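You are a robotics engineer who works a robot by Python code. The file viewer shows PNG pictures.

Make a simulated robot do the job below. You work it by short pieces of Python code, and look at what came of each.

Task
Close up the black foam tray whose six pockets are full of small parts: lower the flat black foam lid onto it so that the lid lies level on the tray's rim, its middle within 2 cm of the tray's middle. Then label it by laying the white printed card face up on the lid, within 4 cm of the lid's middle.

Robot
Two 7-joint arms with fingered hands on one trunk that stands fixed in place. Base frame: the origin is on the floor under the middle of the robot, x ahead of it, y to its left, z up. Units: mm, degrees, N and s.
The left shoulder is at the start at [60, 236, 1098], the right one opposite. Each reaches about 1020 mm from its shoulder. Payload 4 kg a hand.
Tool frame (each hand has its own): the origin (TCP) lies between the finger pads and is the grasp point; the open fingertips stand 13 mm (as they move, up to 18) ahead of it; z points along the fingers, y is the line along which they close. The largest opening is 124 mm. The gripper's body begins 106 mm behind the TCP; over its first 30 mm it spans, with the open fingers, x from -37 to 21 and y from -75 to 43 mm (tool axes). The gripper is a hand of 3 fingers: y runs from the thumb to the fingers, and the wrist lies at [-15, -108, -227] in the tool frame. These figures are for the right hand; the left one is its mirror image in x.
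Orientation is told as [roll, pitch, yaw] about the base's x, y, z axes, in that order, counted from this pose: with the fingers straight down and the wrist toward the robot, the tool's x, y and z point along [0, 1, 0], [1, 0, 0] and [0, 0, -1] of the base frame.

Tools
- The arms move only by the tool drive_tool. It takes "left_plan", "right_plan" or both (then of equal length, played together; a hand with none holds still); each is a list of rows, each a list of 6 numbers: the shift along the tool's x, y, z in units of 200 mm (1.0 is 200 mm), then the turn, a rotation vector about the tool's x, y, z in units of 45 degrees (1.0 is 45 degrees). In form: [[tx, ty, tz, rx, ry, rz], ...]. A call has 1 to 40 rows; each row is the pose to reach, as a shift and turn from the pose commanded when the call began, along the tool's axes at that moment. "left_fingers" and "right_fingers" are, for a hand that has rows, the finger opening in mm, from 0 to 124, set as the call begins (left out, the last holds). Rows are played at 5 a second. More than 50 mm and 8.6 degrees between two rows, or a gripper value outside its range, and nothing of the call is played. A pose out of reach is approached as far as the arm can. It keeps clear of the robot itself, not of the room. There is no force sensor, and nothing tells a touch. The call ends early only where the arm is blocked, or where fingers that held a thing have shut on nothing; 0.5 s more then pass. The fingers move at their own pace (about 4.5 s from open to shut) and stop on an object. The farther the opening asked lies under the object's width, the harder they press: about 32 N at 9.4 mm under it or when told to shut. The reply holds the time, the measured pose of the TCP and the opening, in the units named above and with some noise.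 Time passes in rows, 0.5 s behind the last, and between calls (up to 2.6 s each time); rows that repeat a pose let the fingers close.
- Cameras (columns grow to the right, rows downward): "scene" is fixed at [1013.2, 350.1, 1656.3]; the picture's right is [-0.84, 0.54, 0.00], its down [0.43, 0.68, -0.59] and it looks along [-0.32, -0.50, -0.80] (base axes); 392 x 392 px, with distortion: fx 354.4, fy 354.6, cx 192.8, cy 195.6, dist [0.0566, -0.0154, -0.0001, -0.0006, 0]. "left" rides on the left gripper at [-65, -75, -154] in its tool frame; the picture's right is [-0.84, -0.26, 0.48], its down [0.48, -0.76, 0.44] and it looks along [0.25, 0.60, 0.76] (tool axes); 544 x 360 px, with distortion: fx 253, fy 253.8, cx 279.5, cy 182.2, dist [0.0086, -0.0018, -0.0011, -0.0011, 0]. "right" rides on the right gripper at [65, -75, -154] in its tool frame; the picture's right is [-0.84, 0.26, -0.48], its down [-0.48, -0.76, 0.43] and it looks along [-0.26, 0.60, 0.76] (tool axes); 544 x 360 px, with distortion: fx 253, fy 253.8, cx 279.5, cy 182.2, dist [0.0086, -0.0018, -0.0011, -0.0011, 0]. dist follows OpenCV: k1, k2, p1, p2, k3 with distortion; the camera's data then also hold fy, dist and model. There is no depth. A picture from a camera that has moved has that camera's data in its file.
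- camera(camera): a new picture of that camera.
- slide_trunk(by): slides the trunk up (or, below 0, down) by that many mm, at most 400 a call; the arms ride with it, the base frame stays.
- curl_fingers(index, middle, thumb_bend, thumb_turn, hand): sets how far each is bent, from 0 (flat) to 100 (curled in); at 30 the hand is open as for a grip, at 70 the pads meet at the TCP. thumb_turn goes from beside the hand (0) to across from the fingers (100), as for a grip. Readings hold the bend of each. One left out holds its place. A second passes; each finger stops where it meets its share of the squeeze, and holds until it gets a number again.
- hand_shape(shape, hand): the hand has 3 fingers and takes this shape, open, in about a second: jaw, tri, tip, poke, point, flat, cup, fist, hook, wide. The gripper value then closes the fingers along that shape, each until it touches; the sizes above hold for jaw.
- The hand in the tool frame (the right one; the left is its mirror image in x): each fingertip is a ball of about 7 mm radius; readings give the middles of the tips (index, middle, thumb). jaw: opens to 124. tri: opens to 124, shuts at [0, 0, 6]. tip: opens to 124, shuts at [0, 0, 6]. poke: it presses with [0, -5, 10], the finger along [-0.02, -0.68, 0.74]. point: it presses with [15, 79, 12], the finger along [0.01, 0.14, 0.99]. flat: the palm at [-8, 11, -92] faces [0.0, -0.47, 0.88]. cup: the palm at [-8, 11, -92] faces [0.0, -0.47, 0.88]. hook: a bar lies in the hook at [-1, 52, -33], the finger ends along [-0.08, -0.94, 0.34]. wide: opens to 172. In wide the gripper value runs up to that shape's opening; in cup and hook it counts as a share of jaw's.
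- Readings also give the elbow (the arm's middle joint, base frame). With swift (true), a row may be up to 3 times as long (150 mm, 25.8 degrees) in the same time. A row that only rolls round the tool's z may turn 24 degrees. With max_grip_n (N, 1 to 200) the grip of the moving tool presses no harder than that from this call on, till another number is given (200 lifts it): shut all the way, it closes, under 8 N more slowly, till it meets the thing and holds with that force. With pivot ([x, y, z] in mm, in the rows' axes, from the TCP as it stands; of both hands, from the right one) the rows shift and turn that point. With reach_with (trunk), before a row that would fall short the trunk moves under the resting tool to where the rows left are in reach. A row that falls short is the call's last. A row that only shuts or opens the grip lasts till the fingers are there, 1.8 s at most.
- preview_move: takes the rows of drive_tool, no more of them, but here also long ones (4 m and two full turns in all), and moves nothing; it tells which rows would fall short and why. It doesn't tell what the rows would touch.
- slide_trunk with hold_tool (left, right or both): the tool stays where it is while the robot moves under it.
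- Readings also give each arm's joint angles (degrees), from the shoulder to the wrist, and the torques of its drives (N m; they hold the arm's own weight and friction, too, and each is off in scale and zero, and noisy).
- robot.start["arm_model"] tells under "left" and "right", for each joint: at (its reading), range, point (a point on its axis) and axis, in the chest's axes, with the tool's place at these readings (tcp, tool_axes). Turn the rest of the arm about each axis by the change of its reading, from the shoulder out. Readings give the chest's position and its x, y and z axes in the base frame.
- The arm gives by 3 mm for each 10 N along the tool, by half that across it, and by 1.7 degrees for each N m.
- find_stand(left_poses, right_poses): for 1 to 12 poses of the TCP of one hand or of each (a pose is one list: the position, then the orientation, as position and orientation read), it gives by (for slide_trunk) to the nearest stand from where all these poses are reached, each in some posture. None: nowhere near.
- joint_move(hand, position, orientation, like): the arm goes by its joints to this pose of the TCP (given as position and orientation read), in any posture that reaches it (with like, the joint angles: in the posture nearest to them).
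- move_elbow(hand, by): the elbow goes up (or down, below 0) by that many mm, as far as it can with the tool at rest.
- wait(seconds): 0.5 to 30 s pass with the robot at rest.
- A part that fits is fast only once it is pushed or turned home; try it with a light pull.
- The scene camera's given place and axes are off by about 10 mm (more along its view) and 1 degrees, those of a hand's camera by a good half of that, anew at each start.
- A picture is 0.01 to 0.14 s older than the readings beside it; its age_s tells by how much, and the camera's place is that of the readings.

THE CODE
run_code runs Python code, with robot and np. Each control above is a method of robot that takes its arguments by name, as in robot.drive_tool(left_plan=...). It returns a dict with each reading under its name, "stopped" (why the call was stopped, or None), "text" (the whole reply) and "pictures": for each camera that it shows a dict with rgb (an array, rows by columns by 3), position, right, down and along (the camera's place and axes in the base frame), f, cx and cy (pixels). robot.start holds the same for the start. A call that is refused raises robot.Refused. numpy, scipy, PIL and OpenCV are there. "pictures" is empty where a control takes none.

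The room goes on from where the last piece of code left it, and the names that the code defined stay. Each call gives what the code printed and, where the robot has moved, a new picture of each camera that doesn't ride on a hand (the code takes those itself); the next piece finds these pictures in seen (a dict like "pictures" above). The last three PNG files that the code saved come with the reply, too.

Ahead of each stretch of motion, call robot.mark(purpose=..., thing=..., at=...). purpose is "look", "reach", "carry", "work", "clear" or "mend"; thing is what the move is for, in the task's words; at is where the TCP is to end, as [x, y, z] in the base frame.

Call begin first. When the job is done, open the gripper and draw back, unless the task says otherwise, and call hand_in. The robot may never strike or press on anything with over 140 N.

Request:
begin()

```text
The code runs in /workdir/runs/start0.
time_s: 0.0
left_position: [693.6, 87.0, 979.0]
left_orientation: [0.1, 0.1, 0.0]
left_opening: 123.7
left_shape: jaw
left_bend: [30.0, 30.0, 30.0, 98.0]
left_fingertips: [[-8.8, 69.2, 4.8], [9.6, 69.3, 5.9], [0.1, -68.9, 2.3]]
left_joint angles: [-45.2, 42.1, -38.8, 101.0, -15.5, 13.2, 28.8]
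left_joint torques: [-6.03, -15.84, -2.8, -9.0, -0.14, -0.86, 0.11]
left_elbow: [279.8, 153.4, 1421.5]
right_position: [571.4, -440.8, 949.6]
right_orientation: [0.1, 0.1, 0.0]
right_opening: 123.6
right_shape: jaw
right_bend: [30.0, 30.0, 30.0, 98.0]
right_fingertips: [[7.8, 68.7, 5.1], [-9.6, 69.0, 4.7], [-0.3, -68.8, 2.3]]
right_joint angles: [24.6, 15.0, 0.7, 117.9, -4.9, 5.7, -26.0]
right_joint torques: [-4.36, -14.59, 3.83, -5.88, 0.1, -0.61, -0.03]
right_elbow: [188.2, -418.0, 1430.0]
trunk travel left (down, up): [-461.0, 129.0]
chest position: [2.5, -0.7, 1097.6]
chest axes: [[1.0, -0.0002, -0.002], [0.0002, 1.0, 0.001], [0.002, -0.001, 1.0]]
at 0 s; pictures: scene
```

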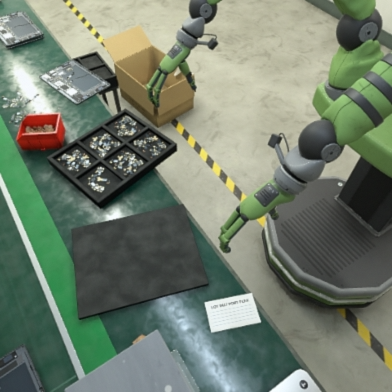

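```python
import cv2, json
from PIL import Image
print(robot.start.keys())
print(robot.start['arm_model'])
P={}
for c in ['scene','left','right']:
    r=robot.camera(camera=c)
    p=r['pictures'][c]; P[c]=p
    print(c,{k:v for k,v in p.items() if k!='rgb'})
    im=Image.fromarray(np.array(p['rgb'],dtype=np.uint8))
    s=3 if c=='scene' else 2
    im.resize((im.width*s,im.height*s),Image.LANCZOS).save(c+'.png')
print(r['text'])
```

```text
dict_keys(['stopped', 'text', 'time_s', 'left_position', 'left_orientation', 'left_opening', 'left_shape', 'left_bend', 'left_fingertips', 'left_joint angles', 'left_joint torques', 'left_elbow', 'right_position', 'right_orientation', 'right_opening', 'right_shape', 'right_bend', 'right_fingertips', 'right_joint angles', 'right_joint torques', 'right_elbow', 'trunk travel left (down, up)', 'chest position', 'chest axes', 'pictures', 'arm_model'])
{'left': {'at': [-45.21, 42.08, -38.81, 100.98, -15.54, 13.24, 28.81], 'range': [[-129.0, 129.0], [-84.0, 118.0], [-147.0, 147.0], [2.0, 147.0], [-164.0, 164.0], [-115.0, 115.0], [-172.0, 172.0]], 'point': [[58.1, 177.5, -161.4], [57.8, 236.7, 0.2], [113.9, 213.9, 102.9], [278.3, 154.7, 323.1], [391.7, 133.0, 274.8], [580.7, 104.9, 109.5], [623.0, 104.8, 53.8]], 'axis': [[-0.0019, 0.3438, 0.939], [0.7102, 0.6615, -0.2408], [-0.4703, 0.1914, -0.8615], [0.2252, 0.9699, 0.0925], [-0.7481, 0.1112, 0.6543], [0.3842, 0.8764, 0.2903], [-0.6042, 0.0009, 0.7969]], 'slides': [False, False, False, False, False, False, False], 'tcp': [688.9, 89.5, -116.9], 'tool_axes': [[0.0002, 1.0, -0.001], [1.0, -0.0002, 0.003], [0.003, -0.001, -1.0]]}, 'right': {'at': [24.56, 14.97, 0.68, 117.95, -4.9, 5.67, -26.05], 'range': [[-129.0, 129.0], [-84.0, 118.0], [-147.0, 147.0], [2.0, 147.0], [-164.0, 164.0], [-115.0, 115.0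], [-172.0, 172.0]], 'point': [[58.1, -175.6, -161.1], [57.8, -234.5, 0.6], [85.6, -285.9, 104.6], [185.3, -416.9, 332.5], [289.5, -442.2, 267.9], [459.2, -453.4, 81.2], [501.5, -453.4, 25.4]], 'axis': [[0.0019, 0.342, -0.9397], [0.415, 0.8547, 0.3119], [0.2332, -0.4312, 0.8716], [0.4045, 0.8581, 0.3163], [0.6719, -0.0442, -0.7393], [0.35, 0.8986, 0.2644], [0.6042, -0.0009, -0.7969]], 'slides': [False, False, False, False, False, False, False], 'tcp': [567.4, -438.5, -145.2], 'tool_axes': [[0.0001, 1.0, -0.001], [1.0, -0.0001, 0.003], [0.003, -0.001, -1.0]]}}
scene {'position': array([1013.2,  350.1, 1656.3]), 'right': array([-0.8417,  0.54  ,  0.    ]), 'down': array([ 0.4346,  0.6774, -0.5935]), 'along': array([-0.3205, -0.4995, -0.8048]), 'f': 354.4, 'cx': 192.8, 'cy': 195.6, 'fy': 354.6, 'dist': array([ 0.0566, -0.0154, -0.0001, -0.0006,  0.    ]), 'model': 'radial', 'age_s': 0.044}
left {'position': array([ 617.4,   22. , 1132.6]), 'right': array([-0.2572, -0.8364, -0.4841]), 'down': array([-0.7598,  0.4845, -0.4336]), 'along': array([ 0.5972,  0.2563, -0.7601]), 'f': 253.0, 'cx': 279.5, 'cy': 182.2, 'fy': 253.8, 'dist': array([ 0.0086, -0.0018, -0.0011, -0.0011,  0.    ]), 'model': 'radial', 'age_s': 0.03}
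right {'position': array([ 496.7, -375.5, 1103.8]), 'right': array([ 0.2569, -0.8372,  0.4827]), 'down': array([-0.7595, -0.4837, -0.4349]), 'along': array([ 0.5976, -0.2549, -0.7602]), 'f': 253.0, 'cx': 279.5, 'cy': 182.2, 'fy': 253.8, 'dist': array([ 0.0086, -0.0018, -0.0011, -0.0011,  0.    ]), 'model': 'radial', 'age_s': 0.017}
taken
at 0 s; pictures: scene.png, left.png, right.png
```

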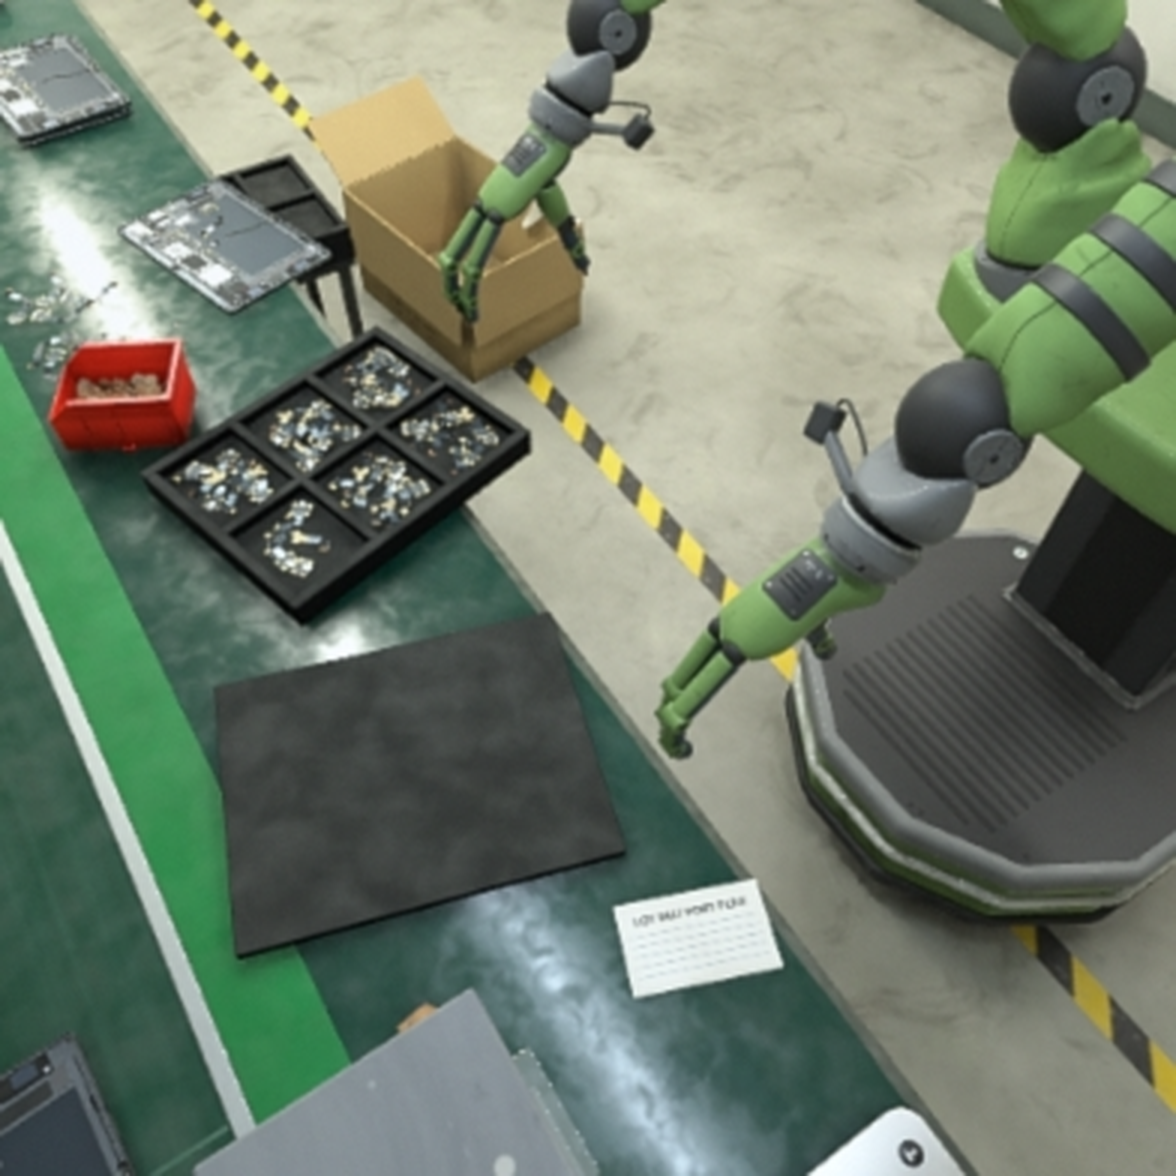

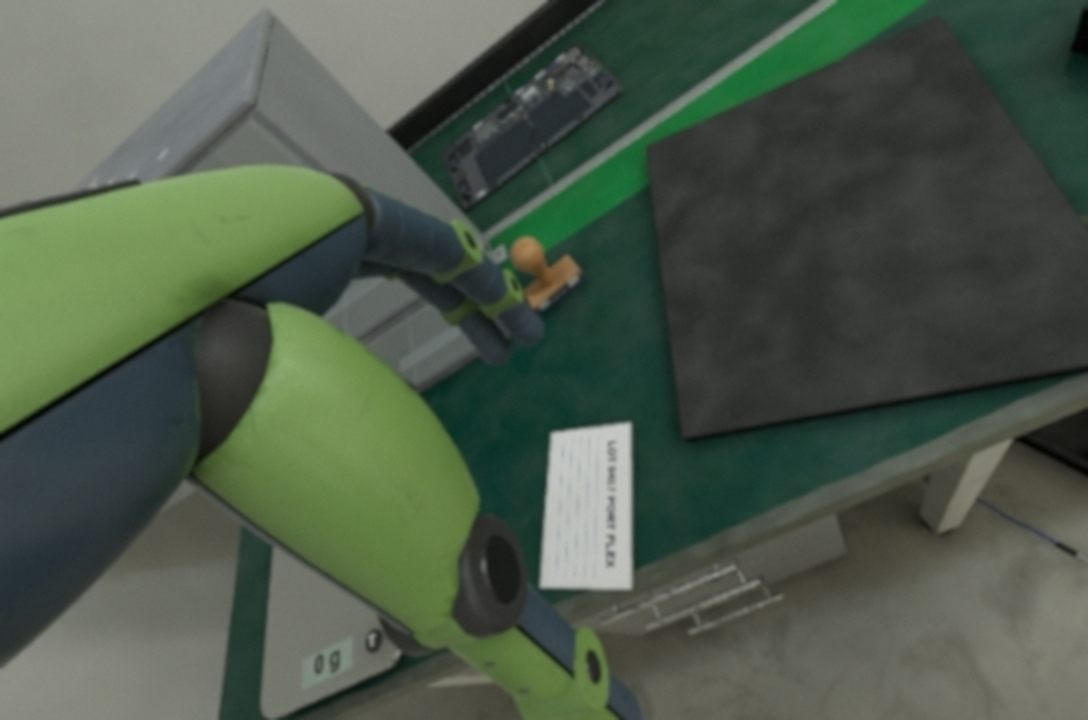

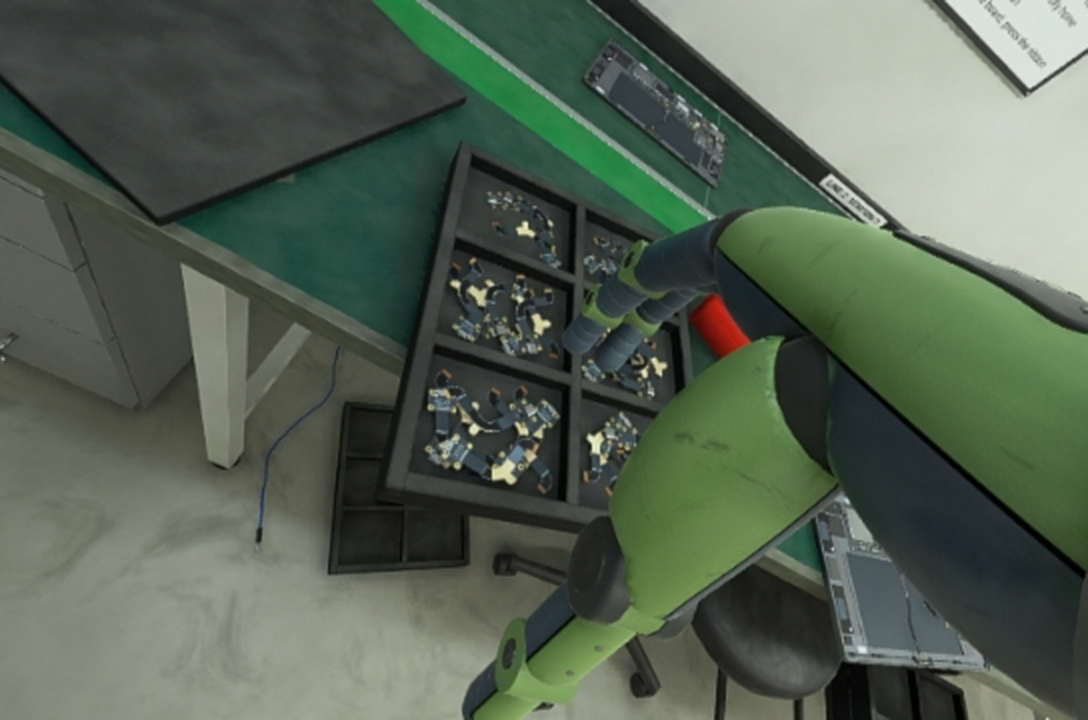

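```python
def avgpic(c,n=6):
    ims=[]
    for i in range(n):
        p=robot.camera(camera=c)['pictures'][c]; ims.append(np.array(p['rgb'],float))
    p=dict(p); p['rgb']=np.mean(ims,0); return p
def K(p): return np.array([[p['f'],0,p['cx']],[0,p['fy'],p['cy']],[0,0,1.]])
def Rc(p): return np.array([p['right'],p['down'],p['along']]).T
def ray(p,uv):
    x=cv2.undistortPoints(np.array([[uv]],float),K(p),np.array(p['dist'],float))[0,0]
    d=Rc(p)@np.array([x[0],x[1],1]); return np.array(p['position'],float),d/np.linalg.norm(d)
def onz(p,uv,z):
    o,d=ray(p,uv); return o+d*(z-o[2])/d[2]
def proj(p,X):
    X=np.atleast_2d(np.array(X,float)); Xc=(X-p['position'])@Rc(p)
    return cv2.projectPoints(Xc,np.zeros(3),np.zeros(3),K(p),np.array(p['dist'],float))[0][:,0]
def tri(obs):
    A=np.zeros((3,3));b=np.zeros(3)
    for p,uv in obs:
        o,d=ray(p,uv);M=np.eye(3)-np.outer(d,d);A+=M;b+=M@o
    X=np.linalg.solve(A,b)
    return X,[np.round(proj(p,X)[0]-uv,1) for p,uv in obs]
def crop(p,box,s,name,gamma=1.0,pts=None,grid=10):
    x0,y0,x1,y1=box
    a=np.clip(p['rgb'],0,255)[y0:y1,x0:x1]
    a=(255*(a/255.)**gamma).astype(np.uint8)
    a=cv2.resize(a,None,fx=s,fy=s,interpolation=cv2.INTER_CUBIC)
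    a=np.ascontiguousarray(a)
    if grid:
        for x in range((x0//grid+1)*grid,x1,grid):
            X=int((x-x0+.5)*s); cv2.line(a,(X,0),(X,8),(255,255,0),1)
            if x%(2*grid)==0: cv2.putText(a,str(x),(X-12,22),0,.4,(255,255,0),1)
        for y in range((y0//grid+1)*grid,y1,grid):
            Y=int((y-y0+.5)*s); cv2.line(a,(0,Y),(8,Y),(255,255,0),1)
            if y%(2*grid)==0: cv2.putText(a,str(y),(10,Y+4),0,.4,(255,255,0),1)
    if pts is not None:
        for u,v in pts: cv2.circle(a,(int((u-x0+.5)*s),int((v-y0+.5)*s)),3,(255,0,255),1)
    Image.fromarray(a).save(name)
P={c:avgpic(c) for c in ['scene','left','right']}
S,L,R_=P['scene'],P['left'],P['right']
f3=lambda u,v:np.array([(u+.5)/3-.5,(v+.5)/3-.5]); f2=lambda u,v:np.array([(u+.5)/2-.5,(v+.5)/2-.5])
np.set_printoptions(suppress=True,precision=2,linewidth=160)
print('lid near-left',tri([(S,f3(624,850)),(L,f2(684,435))]))
print('lid far-left',tri([(S,f3(237,954)),(L,f2(647,147))]))
print('lid far-right',tri([(S,f3(215,688)),(L,f2(939,17)),(R_,f2(466,97))]))
print('lid near-right',tri([(S,f3(549,613)),(R_,f2(158,218))]))
for n,a,b in [('c1',(614,906),(631,422)),('c2',(755,880),(632,588)),('c3',(783,966),(541,586)),('c4',(634,997),(551,431))]:
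    print(n,tri([(S,f3(*a)),(L,f2(*b))]))
print('tray far-left',tri([(S,f3(298,607)),(R_,f2(462,142))]))
print('tray near-left',tri([(S,f3(529,432)),(R_,f2(385,487))]))
crop(S,(35,95,195,220),7,'a.png',.6); crop(S,(60,190,275,345),5,'b.png',.6); crop(R_,(0,0,360,290),3,'c.png',.6)
```

```text
lid near-left (array([781.54,  64.65, 776.11]), [array([0.8, 0.4]), array([ 0.8, -1.3])])
lid far-left (array([1095.72,  -32.51,  775.65]), [array([0.7, 0.9]), array([ 0.7, -1.2])])
lid far-right (array([1022.03, -289.84,  764.57]), [array([-0.4,  1. ]), array([3.2, 0.6]), array([ 0.2, -1.9])])
lid near-right (array([ 701.61, -193.79,  763.96]), [array([-0.1, -0. ]), array([-0.3,  0.1])])
c1 (array([814.85,  99.38, 770.95]), [array([0.9, 0.4]), array([ 0.8, -1.3])])
c2 (array([699.57, 144.68, 769.37]), [array([0.9, 0.2]), array([ 0.7, -1.6])])
c3 (array([725.9 , 213.53, 771.17]), [array([0.9, 0.1]), array([ 0.6, -1.4])])
c4 (array([842.61, 168.9 , 772.46]), [array([0.8, 0.3]), array([ 0.6, -1.1])])
tray far-left (array([ 916.36, -319.81,  788.27]), [array([0.1, 0.1]), array([ 0.1, -0. ])])
tray near-left (array([ 597.15, -401.72,  790.  ]), [array([0.4, 0.1]), array([ 1.1, -0.4])])
at 0 s; pictures: a.png, b.png, c.png
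```

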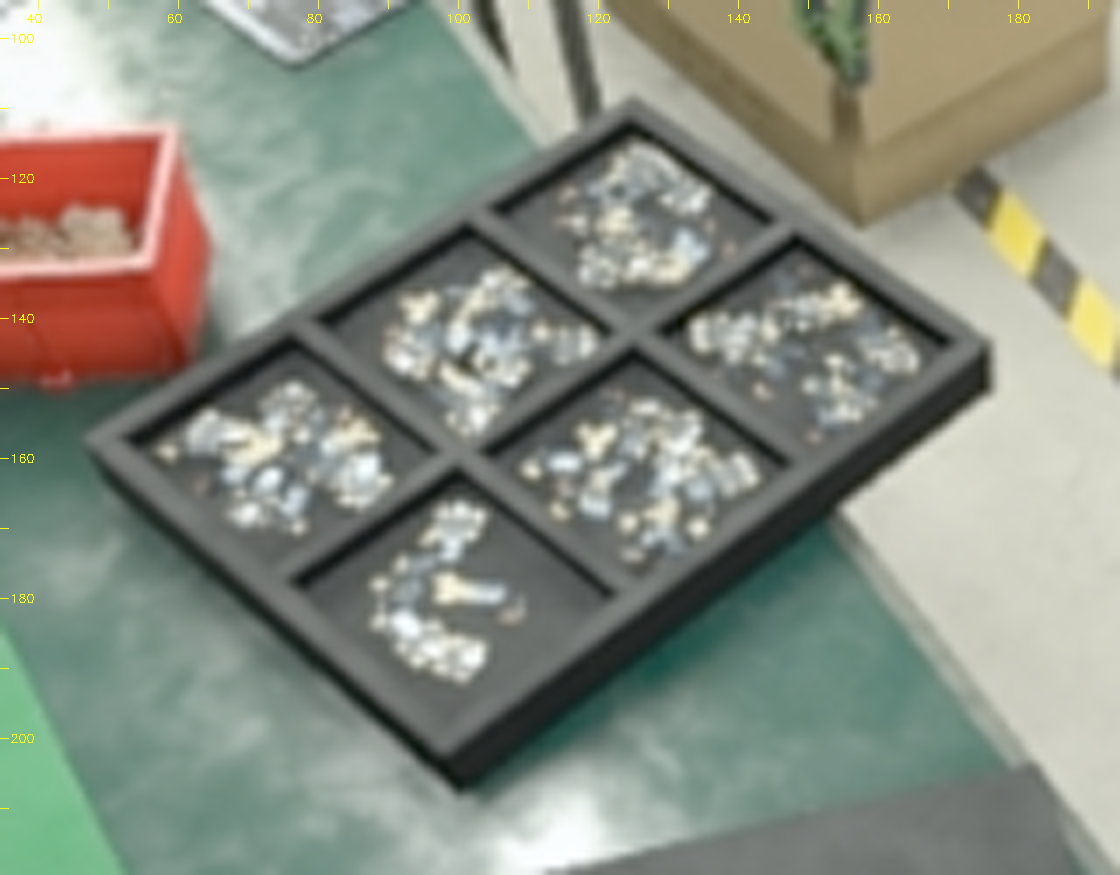

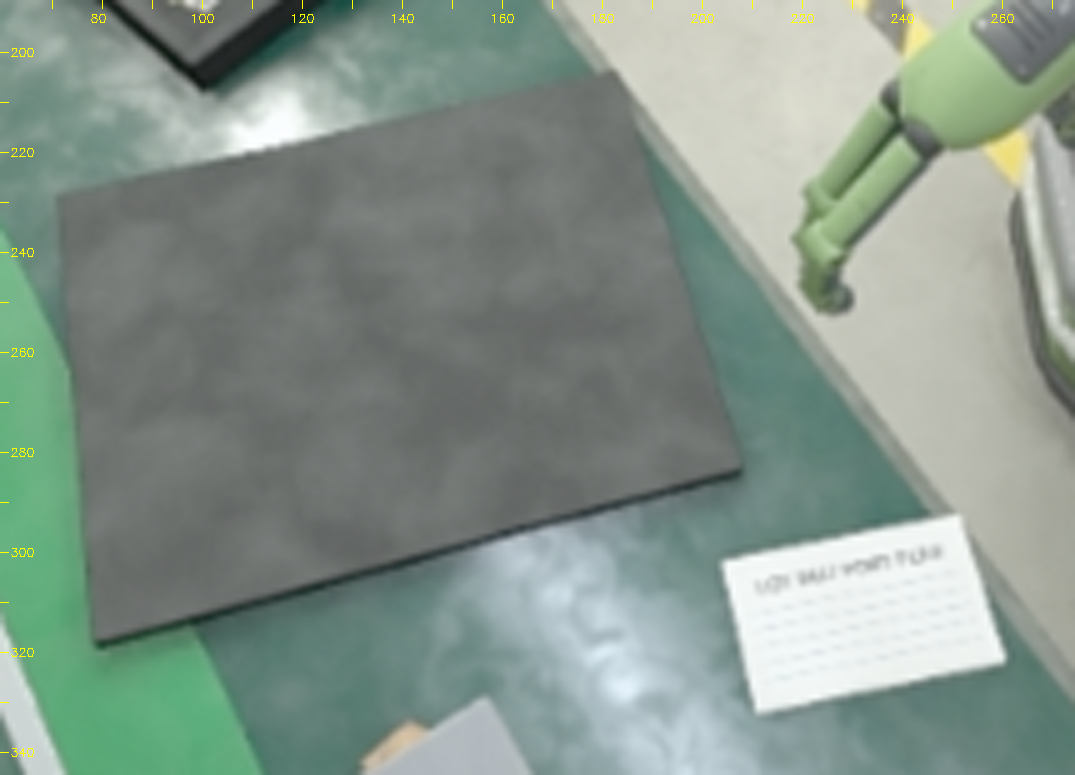

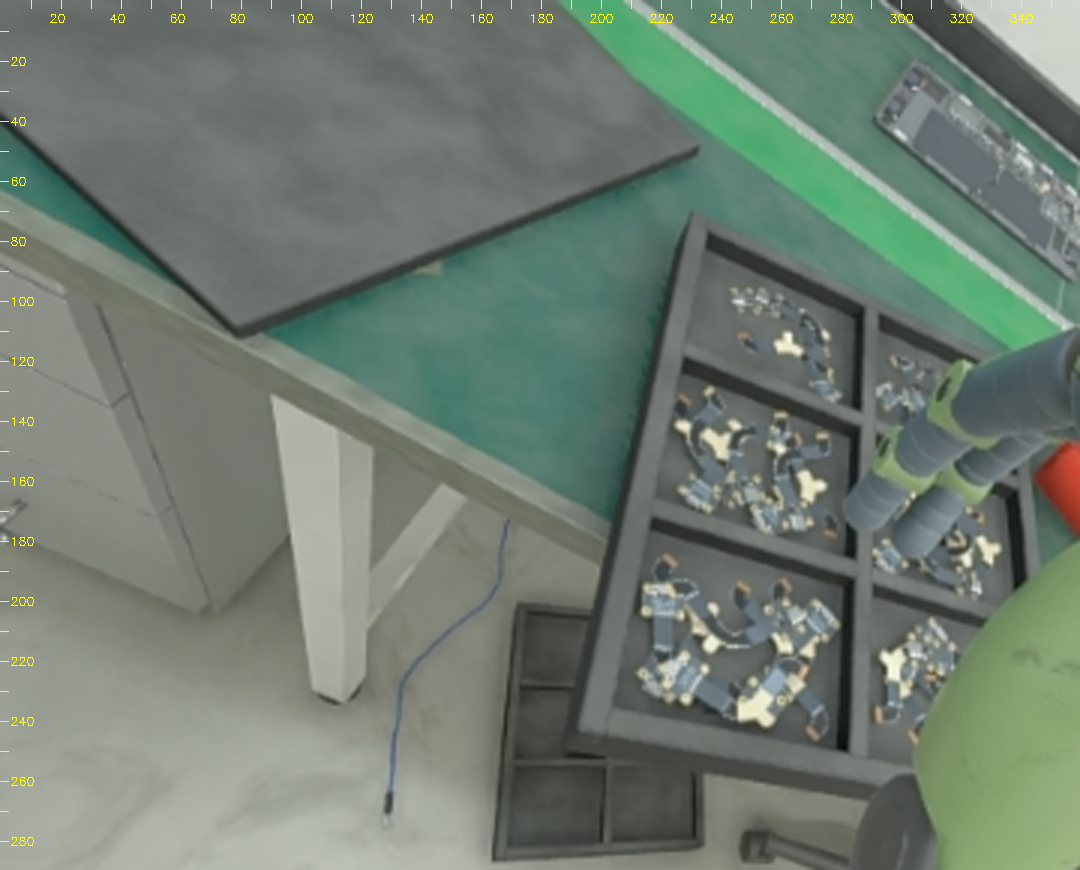

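```python
for uv in [(170,192),(186,213),(210,245),(240,287),(270,327),(153,169),(112,115)]:
    print(onz(S,uv,763))
crop(L,(250,0,544,330),4,'a.png',.6); crop(R_,(50,70,170,160),9,'b.png',.6); crop(R_,(170,170,310,290),8,'c.png',.5)
```

```text
[ 710.38 -255.03  763.  ]
[ 710.01 -160.46  763.  ]
[710.36 -31.48 763.  ]
[713.96 113.01 763.  ]
[713.87 232.85 763.  ]
[ 709.31 -367.54  763.  ]
[ 709.55 -681.99  763.  ]
at 0 s; pictures: a.png, b.png, c.png
```

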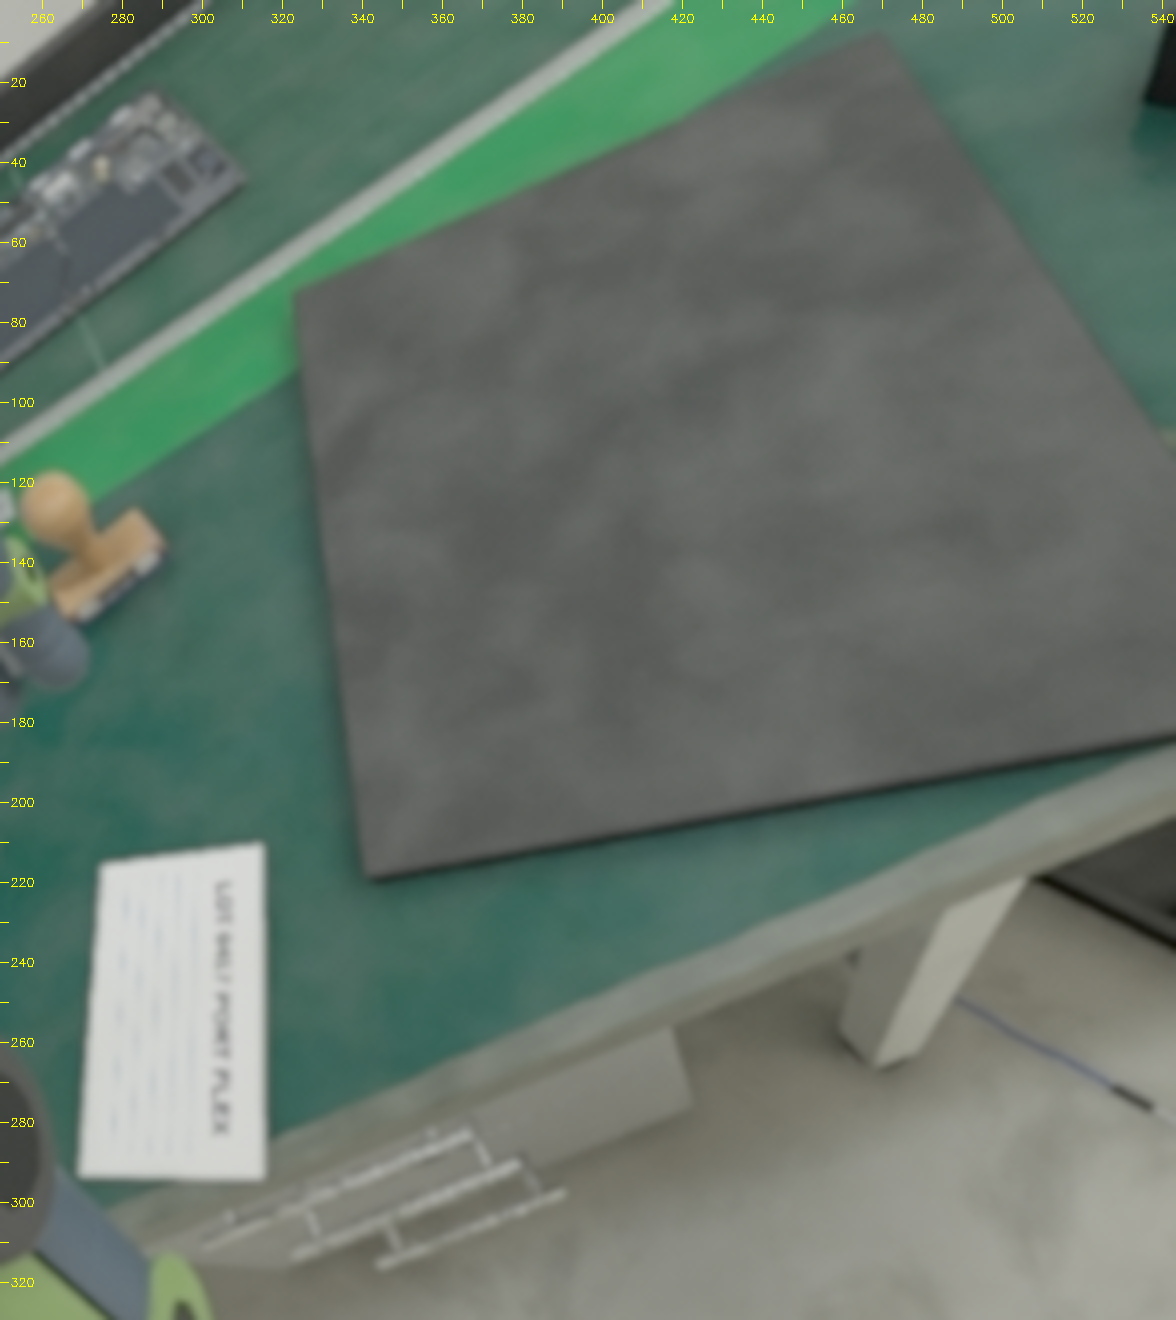

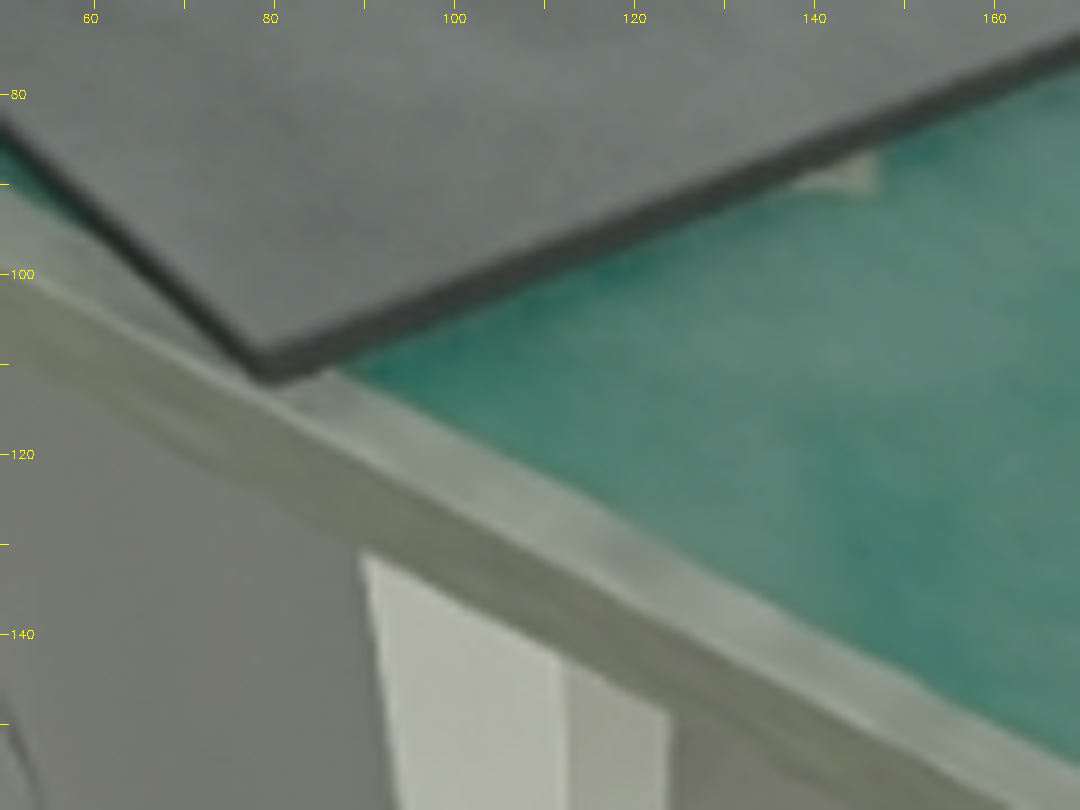

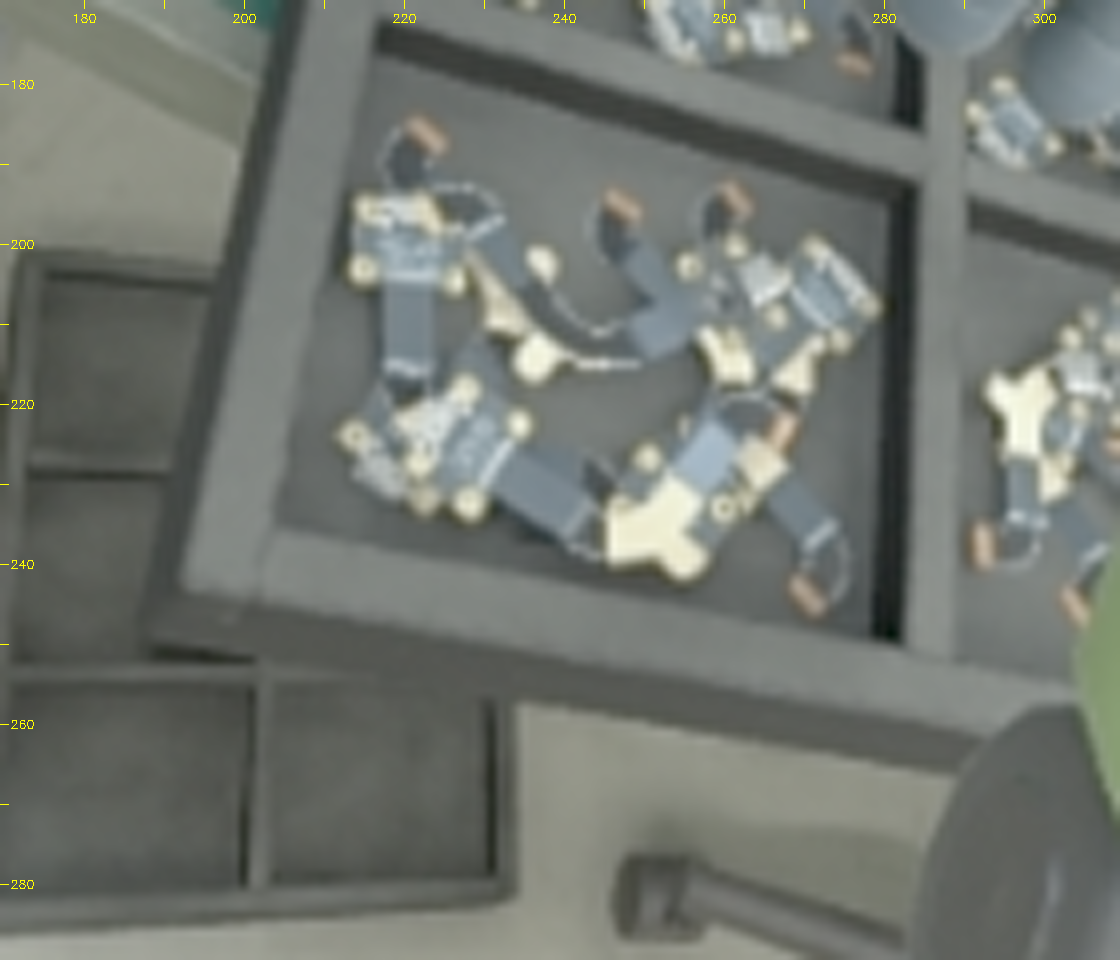

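```python
from scipy.spatial.transform import Rotation as Rot, Slerp
from scipy.optimize import least_squares
from scipy.ndimage import map_coordinates, gaussian_filter1d
R0=np.array([[0,1,0],[1,0,0],[0,0,-1.]]).T
def rpy2R(o): return Rot.from_euler('xyz',o,degrees=True).as_matrix()@R0
def R2rpy(R): return Rot.from_matrix(R@R0.T).as_euler('xyz',degrees=True)
for c in P: P[c]['cam']=c
X0=dict(zt=(762,50),ex=(700,50),es=(0,.02),mx=(715,50),
 lid0_x=(900,50),lid0_y=(-113,50),lid0_a=(-17,10),lidL=(330,30),lidW=(270,30),lidT=(7,5),
 tray_x=(790,50),tray_y=(-491,50),tray_a=(14.4,10),trayL=(330,30),trayW=(270,30),trayH=(30,10),
 card0_x=(771,50),card0_y=(157,50),card0_a=(-21,10),cardL=(125,20),cardW=(75,20),gx=(1050,100),wx=(1130,100))
for c,sp,sr in [('scene',8,.7),('left',4,.4),('right',4,.4)]:
    for i in range(3): X0[f'{c}_d{i}']=(0,sp*(1.5 if (i==2 and c=='scene') else 1)); X0[f'{c}_w{i}']=(0,sr)
X={k:v[0] for k,v in X0.items()}
def cor(p,X_=None):
    X_=X_ or X; c=p['cam']; R=Rc(p); U,_,Vt=np.linalg.svd(R); R=U@Vt
    q=dict(p); q['position']=np.array(p['position'])+R@np.array([X_[f'{c}_d{i}'] for i in range(3)])
    R2=R@Rot.from_rotvec(np.radians([X_[f'{c}_w{i}'] for i in range(3)])).as_matrix()
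    q['right'],q['down'],q['along']=R2.T; return q
def corner(X,o,sx,sy,top=1):
    b=''.join(ch for ch in o if not ch.isdigit())
    a=np.radians(X[o+'_a']); u=np.array([np.cos(a),np.sin(a)]); v=np.array([-u[1],u[0]])
    xy=np.array([X[o+'_x'],X[o+'_y']])+u*sx*X[b+'L']/2+v*sy*X[b+'W']/2
    h={'lid':X['lidT'],'tray':X['trayH'],'card':0.8}[b]
    return np.array([*xy,X['zt']+h*top])
def E(o,a,b,top=1): return lambda X:(corner(X,o,*a,top),corner(X,o,*b,top))
def TL(key,y0,y1): return lambda X:(np.array([X[key]+X['es']*y0,y0,X['zt']]),np.array([X[key]+X['es']*y1,y1,X['zt']]))
def edgepts(p,a,b,n=12,w=2.5,sign=0,ch=None):
    # subpixel edge points near the pixel segment a-b
    a=np.array(a,float);b=np.array(b,float);d=(b-a)/np.linalg.norm(b-a);nn=np.array([-d[1],d[0]])
    img=p['rgb']; out=[]; s=np.arange(-w-1,w+1.01,.1)
    for t in np.linspace(0,1,n):
        c=a+(b-a)*t
        pr=np.zeros((len(s),3))
        for k in np.linspace(-2,2,5):
            q=c+k*d+s[:,None]*nn
            for j in range(3): pr[:,j]+=map_coordinates(img[...,j],[q[:,1],q[:,0]],order=1,mode='nearest')
        g=gaussian_filter1d(pr,6,axis=0,order=1)
        m=np.linalg.norm(g,axis=1) if ch is None and sign==0 else (g@np.array(ch if ch is not None else [1,1,1.]))*(sign or 1)
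        if sign==0: m=np.abs(m)
        m[np.abs(s)>w]=-1e9; out.append(c+s[np.argmax(m)]*nn)
    return np.array(out)
PO=[];LO=[]
def addp(p,f,uv,s=.7): PO.append((p,f,np.array(uv,float),s))
C=lambda o,sx,sy,top=1:(lambda X:corner(X,o,sx,sy,top))
cp=lambda box,s,u,v:np.array([box[0]+(u+.5)/s-.5,box[1]+(v+.5)/s-.5])
for k,uv in {(-1,1):(741,467),(1,1):(94,641),(1,-1):(56,197),(-1,-1):(615,70)}.items(): addp(S,C('lid0',*k),cp((60,190),5,*uv))
for k,uv in {(-1,1):(1005,660),(1,1):(757,714),(1,-1):(722,561),(-1,-1):(959,515)}.items(): addp(S,C('card0',*k),cp((60,190),5,*uv))
for k,uv in {(-1,1):(990,342),(1,1):(449,760),(1,-1):(84,439),(-1,-1):(633,96),(1,1,0):(462,795),(-1,1,0):(990,385)}.items(): addp(S,C('tray',*k),cp((35,95),7,*uv))
for k,uv in {(-1,1):(367,872),(1,1):(293,291),(1,-1):(880,32)}.items(): addp(L,C('lid0',*k),cp((250,0),4,*uv))
for k,uv in {(-1,1):(79,1175),(1,1):(101,863),(1,-1):(263,843),(-1,-1):(265,1179)}.items(): addp(L,C('card0',*k),cp((250,0),4,*uv))
addp(R_,C('lid0',-1,-1),cp((50,70),9,265,352));addp(R_,C('lid0',-1,-1,0),cp((50,70),9,270,390));addp(R_,C('lid0',1,-1),cp((0,0),3,699,145))
addp(R_,C('tray',-1,1),cp((170,170),8,180,587));addp(R_,C('tray',-1,1,0),cp((170,170),8,136,641));addp(R_,C('tray',1,1),cp((0,0),3,693,211))
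# fingertips as seen by the hand cameras
st=robot.start
def tipw(st,h,i): return np.array(st[h+'_position'])+rpy2R(st[h+'_orientation'])@np.array(st[h+'_fingertips'][i])
def resid(v,keys):
    Y=dict(X);Y.update(zip(keys,v));r=[(Y[k]-X0[k][0])/X0[k][1] for k in keys]
    cache={}
    def cc(p):
        if id(p) not in cache: cache[id(p)]=cor(p,Y)
        return cache[id(p)]
    for p,f,uv,s in PO: r+=list((proj(cc(p),f(Y))[0]-uv)/s)
    for p,f,xn,s,_ in LO:
        q=cc(p);A,B=f(Y);n=Rc(q).T@np.cross(A-q['position'],B-q['position']);n/=np.linalg.norm(n[:2])
        r+=list((xn@n[:2]+n[2])*p['f']/s)
    return np.array(r)
def solve(show=True):
    keys=list(X0);o=least_squares(resid,[X.get(k,X0[k][0]) for k in keys],args=(keys,),loss='soft_l1',f_scale=2,x_scale=[X0[k][1] for k in keys])
    X.update(zip(keys,o.x));sd=np.sqrt(np.diag(np.linalg.inv(o.jac.T@o.jac)))
    if show: print('; '.join(f'{k}={X[k]:.2f}±{s:.2f}' for k,s in zip(keys,sd))); print('rms',np.sqrt(np.mean(o.fun**2)))
def addl(p,f,t0=.08,t1=.92,s=.5,n=10,**kw):
    A,B=f(X);q=cor(p);pts=[]
    for t in np.linspace(t0,t1,n):
        c=proj(q,A+(B-A)*t)[0];c2=proj(q,A+(B-A)*(t+.001))[0]
        if 4<c[0]<p['rgb'].shape[1]-5 and 4<c[1]<p['rgb'].shape[0]-5: pts.append(edgepts(p,c,c2,n=1,**kw)[0])
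    if not pts: return
    pts=np.array(pts);xn=cv2.undistortPoints(pts[:,None],K(p),p['dist'])[:,0];LO.append((p,f,xn,s,pts))
solve()
for p,uvs in [(L,[cp((250,0),4,*u) for u in [(700,960),(700,990),(100,475),(700,85),(100,390),(500,120),(100,360)]]),(R_,[cp((50,70),9,*u) for u in [(600,510),(600,572)]]+[cp((0,0),3,*u) for u in [(800,205),(800,145)]])]:
    for uv in uvs: print(onz(cor(p),uv,X['zt']))
for h,p,box in [('left',L,(220,130,300,200)),('right',R_,(265,135,345,205))]:
    crop(p,box,10,h+'.png',.7,pts=list(proj(cor(p),[tipw(st,h,i) for i in range(2)]))+list(proj(p,[tipw(st,h,i) for i in range(2)])))
    print(proj(cor(p),[tipw(st,h,i) for i in range(2)]),proj(p,[tipw(st,h,i) for i in range(2)]))
```

```text
zt=758.15±5.70; ex=700.00±50.00; es=-0.00±0.02; mx=715.00±50.00; lid0_x=901.69±4.76; lid0_y=-112.11±3.62; lid0_a=-17.13±0.31; lidL=334.07±3.91; lidW=265.97±3.11; lidT=7.88±1.35; tray_x=791.89±4.35; tray_y=-484.83±5.41; tray_a=14.47±0.34; trayL=333.97±3.89; trayW=264.99±4.35; trayH=31.71±1.85; card0_x=770.68±3.93; card0_y=157.80±4.78; card0_a=-21.09±0.47; cardL=127.82±1.86; cardW=76.97±1.43; gx=1050.00±100.00; wx=1130.00±100.00; scene_d0=-0.61±6.17; scene_w0=-0.18±0.30; scene_d1=0.12±5.83; scene_w1=0.14±0.34; scene_d2=-6.49±9.42; scene_w2=0.06±0.30; left_d0=3.48±3.62; left_w0=-0.15±0.32; left_d1=0.46±3.25; left_w1=0.30±0.32; left_d2=2.61±3.35; left_w2=-0.16±0.27; right_d0=0.09±3.50; right_w0=0.17±0.31; right_d1=-1.57±3.63; right_w1=-0.10±0.34; right_d2=-3.43±3.55; right_w2=0.09±0.32
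rms 0.3421413281753062
[706.85 -18.77 758.15]
[698.6  -13.76 758.15]
[1071.13  105.1   758.15]
[1067.61 -237.23  758.15]
[1136.56   85.7   758.15]
[1133.63 -169.21  758.15]
[1161.5    78.29  758.15]
[ 711.48 -233.4   758.15]
[ 701.63 -239.69  758.15]
[1045.36 -369.19  758.15]
[1116.67 -345.19  758.15]
[[265.36 164.16]
 [248.85 175.06]] [[270.76 165.6 ]
 [254.38 176.4 ]]
[[288.85 171.42]
 [305.05 180.49]] [[288.66 168.71]
 [305.09 177.99]]
at 0 s; pictures: left.png, right.png
```

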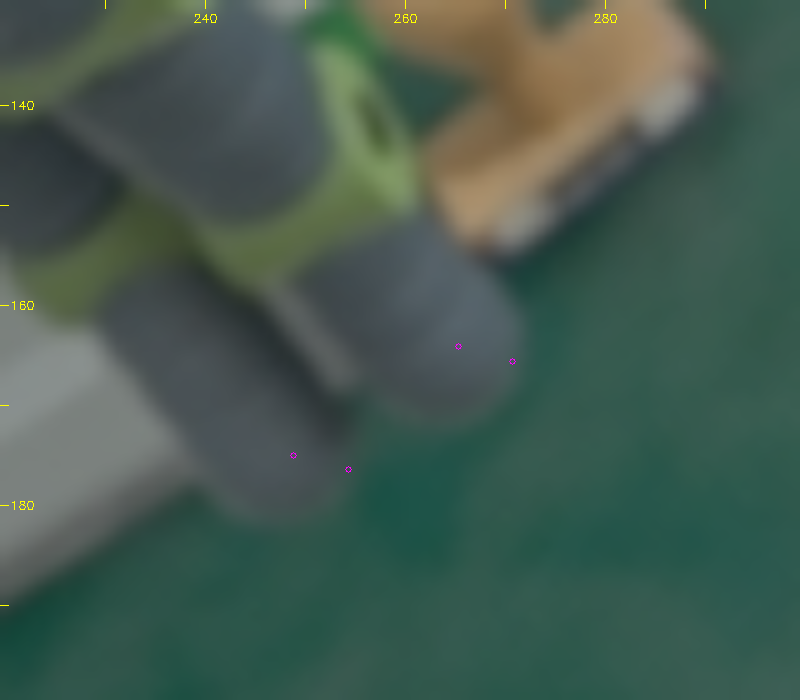

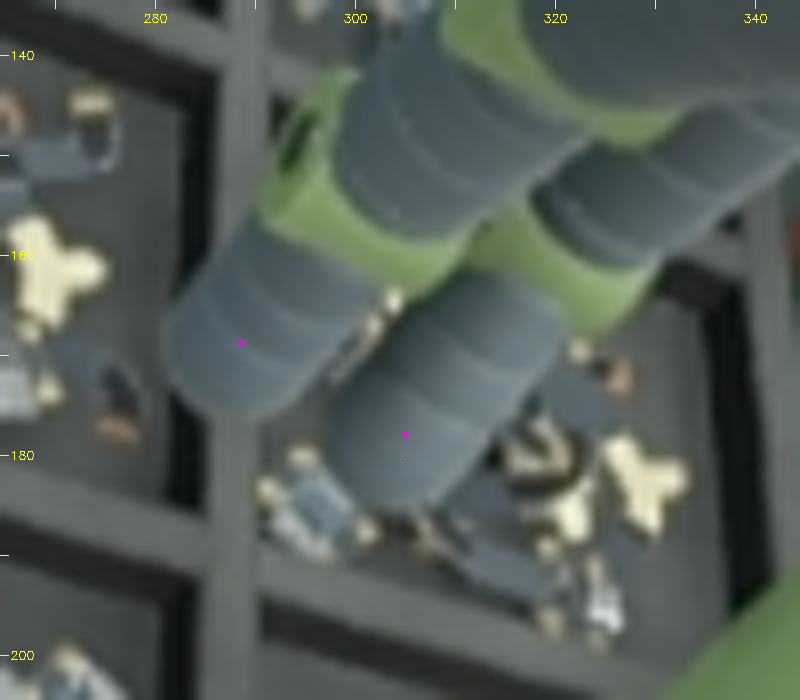

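```python
def fixed(Pw): 
    Pw=np.array(Pw); return lambda X:Pw
def tip_from_pic(p,h,t):
    # tool point -> world, consistent with the picture's own nominal camera pose
    m=-1 if h=='left' else 1
    return p['position']+Rc(p)@CAMR[h].T@(np.array(t)-CAMP[h])
CAMR={};CAMP={}
for h in ['left','right']:
    Rs=[];Ps=[]
    Rt=rpy2R(st[h+'_orientation']);CAMR[h]=Rt.T@Rc(P[h]);CAMP[h]=Rt.T@(P[h]['position']-np.array(st[h+'_position']))
    print(CAMR[h].T,CAMP[h])
addp(L,fixed(tip_from_pic(L,'left',[-8.3,69,5])),(263.5,164.0),.8);addp(L,fixed(tip_from_pic(L,'left',[9.4,69,5.2])),(247,174.5),.8)
addp(R_,fixed(tip_from_pic(R_,'right',[8.1,69,5])),(288.3,168.7),.8);addp(R_,fixed(tip_from_pic(R_,'right',[-9.4,69,5])),(304.7,178.2),.8)
X.update(ex=700,mx=710,gx=1062,wx=1128)
kw=dict(w=2.0)
addl(S,TL('mx',-150,100),ch=[1,-.5,0],w=1.5);addl(S,TL('ex',-150,100),w=1.2);addl(S,TL('ex',-350,-220),w=1.2);addl(S,TL('ex',200,300),w=1.2)
addl(L,TL('mx',-100,110),w=3);addl(R_,TL('mx',-350,-210),w=3);addl(R_,TL('mx',-130,-60),w=3);addl(R_,TL('ex',-350,-210),w=2.5);addl(R_,TL('ex',-160,-60),w=2.5)
for e in [((1,1),(1,-1)),((1,-1),(-1,-1)),((-1,-1),(-1,1))]: addl(S,E('lid0',*e),s=.7,**kw)
addl(S,E('lid0',(-1,1),(1,1),0),s=.7,w=1.)
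for e in [((1,1),(1,-1)),((1,-1),(-1,-1)),((-1,-1),(-1,1)),((-1,1),(1,1))]:
    addl(S,E('card0',*e),n=5,s=.7,**kw);addl(L,E('card0',*e),n=5,s=.7,**kw)
solve()
def overlay(p,name,s=2,objs=(),gamma=.7,box=None,extra=None):
    q=cor(p);H,W=p['rgb'].shape[:2];box=box or (0,0,W,H);pts=[]
    for o in objs:
        ks=[(1,1),(1,-1),(-1,-1),(-1,1)]
        for i in range(4):
            A,B=corner(X,o,*ks[i]),corner(X,o,*ks[(i+1)%4])
            for t in np.linspace(0,1,7)[:-1]:
                Pw=A+(B-A)*t
                if (Pw-q['position'])@q['along']>20: pts.append(proj(q,Pw)[0])
    if extra is not None: pts+=list(proj(q,extra))
    pts=[u for u in pts if np.abs(u).max()<2000]
    crop(p,box,s,name,gamma,pts=pts,grid=10 if s>2 else 20)
overlay(S,'a.png',3,['lid0','tray','card0'],extra=[tipw(st,h,i) for h in ['left','right'] for i in range(3)])
overlay(S,'b.png',10,box=(205,195,295,265),extra=[tipw(st,h,i) for h in ['left','right'] for i in range(3)])
overlay(S,'c.png',10,box=(135,60,215,120),extra=[tipw(st,h,i) for h in ['left','right'] for i in range(3)])
```

```text
[[-0.84 -0.26  0.48]
 [ 0.48 -0.76  0.44]
 [ 0.25  0.6   0.76]] [ -64.73  -76.47 -153.58]
[[-0.84  0.26 -0.48]
 [-0.48 -0.76  0.44]
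 [-0.26  0.6   0.76]] [  65.57  -74.97 -153.96]
zt=757.34±4.32; ex=697.12±2.62; es=0.00±0.00; mx=709.28±2.67; lid0_x=900.09±3.84; lid0_y=-114.02±1.39; lid0_a=-17.29±0.24; lidL=336.29±2.55; lidW=266.21±1.83; lidT=8.70±1.00; tray_x=789.74±3.63; tray_y=-485.59±2.72; tray_a=14.53±0.26; trayL=334.36±2.57; trayW=264.10±3.50; trayH=32.04±1.42; card0_x=770.26±3.02; card0_y=155.62±2.33; card0_a=-21.21±0.35; cardL=127.59±1.19; cardW=76.83±0.89; gx=1050.00±100.00; wx=1130.00±100.00; scene_d0=-6.78±5.71; scene_w0=-0.02±0.27; scene_d1=1.53±5.29; scene_w1=0.48±0.30; scene_d2=-4.31±5.29; scene_w2=-0.03±0.22; left_d0=3.51±1.37; left_w0=0.01±0.28; left_d1=1.47±1.20; left_w1=0.63±0.31; left_d2=4.08±3.29; left_w2=-0.23±0.18; right_d0=-0.31±1.37; right_w0=0.14±0.28; right_d1=0.41±1.19; right_w1=0.03±0.31; right_d2=-5.12±3.32; right_w2=-0.10±0.18
rms 0.532410239524216
at 0 s; pictures: a.png, b.png, c.png
```

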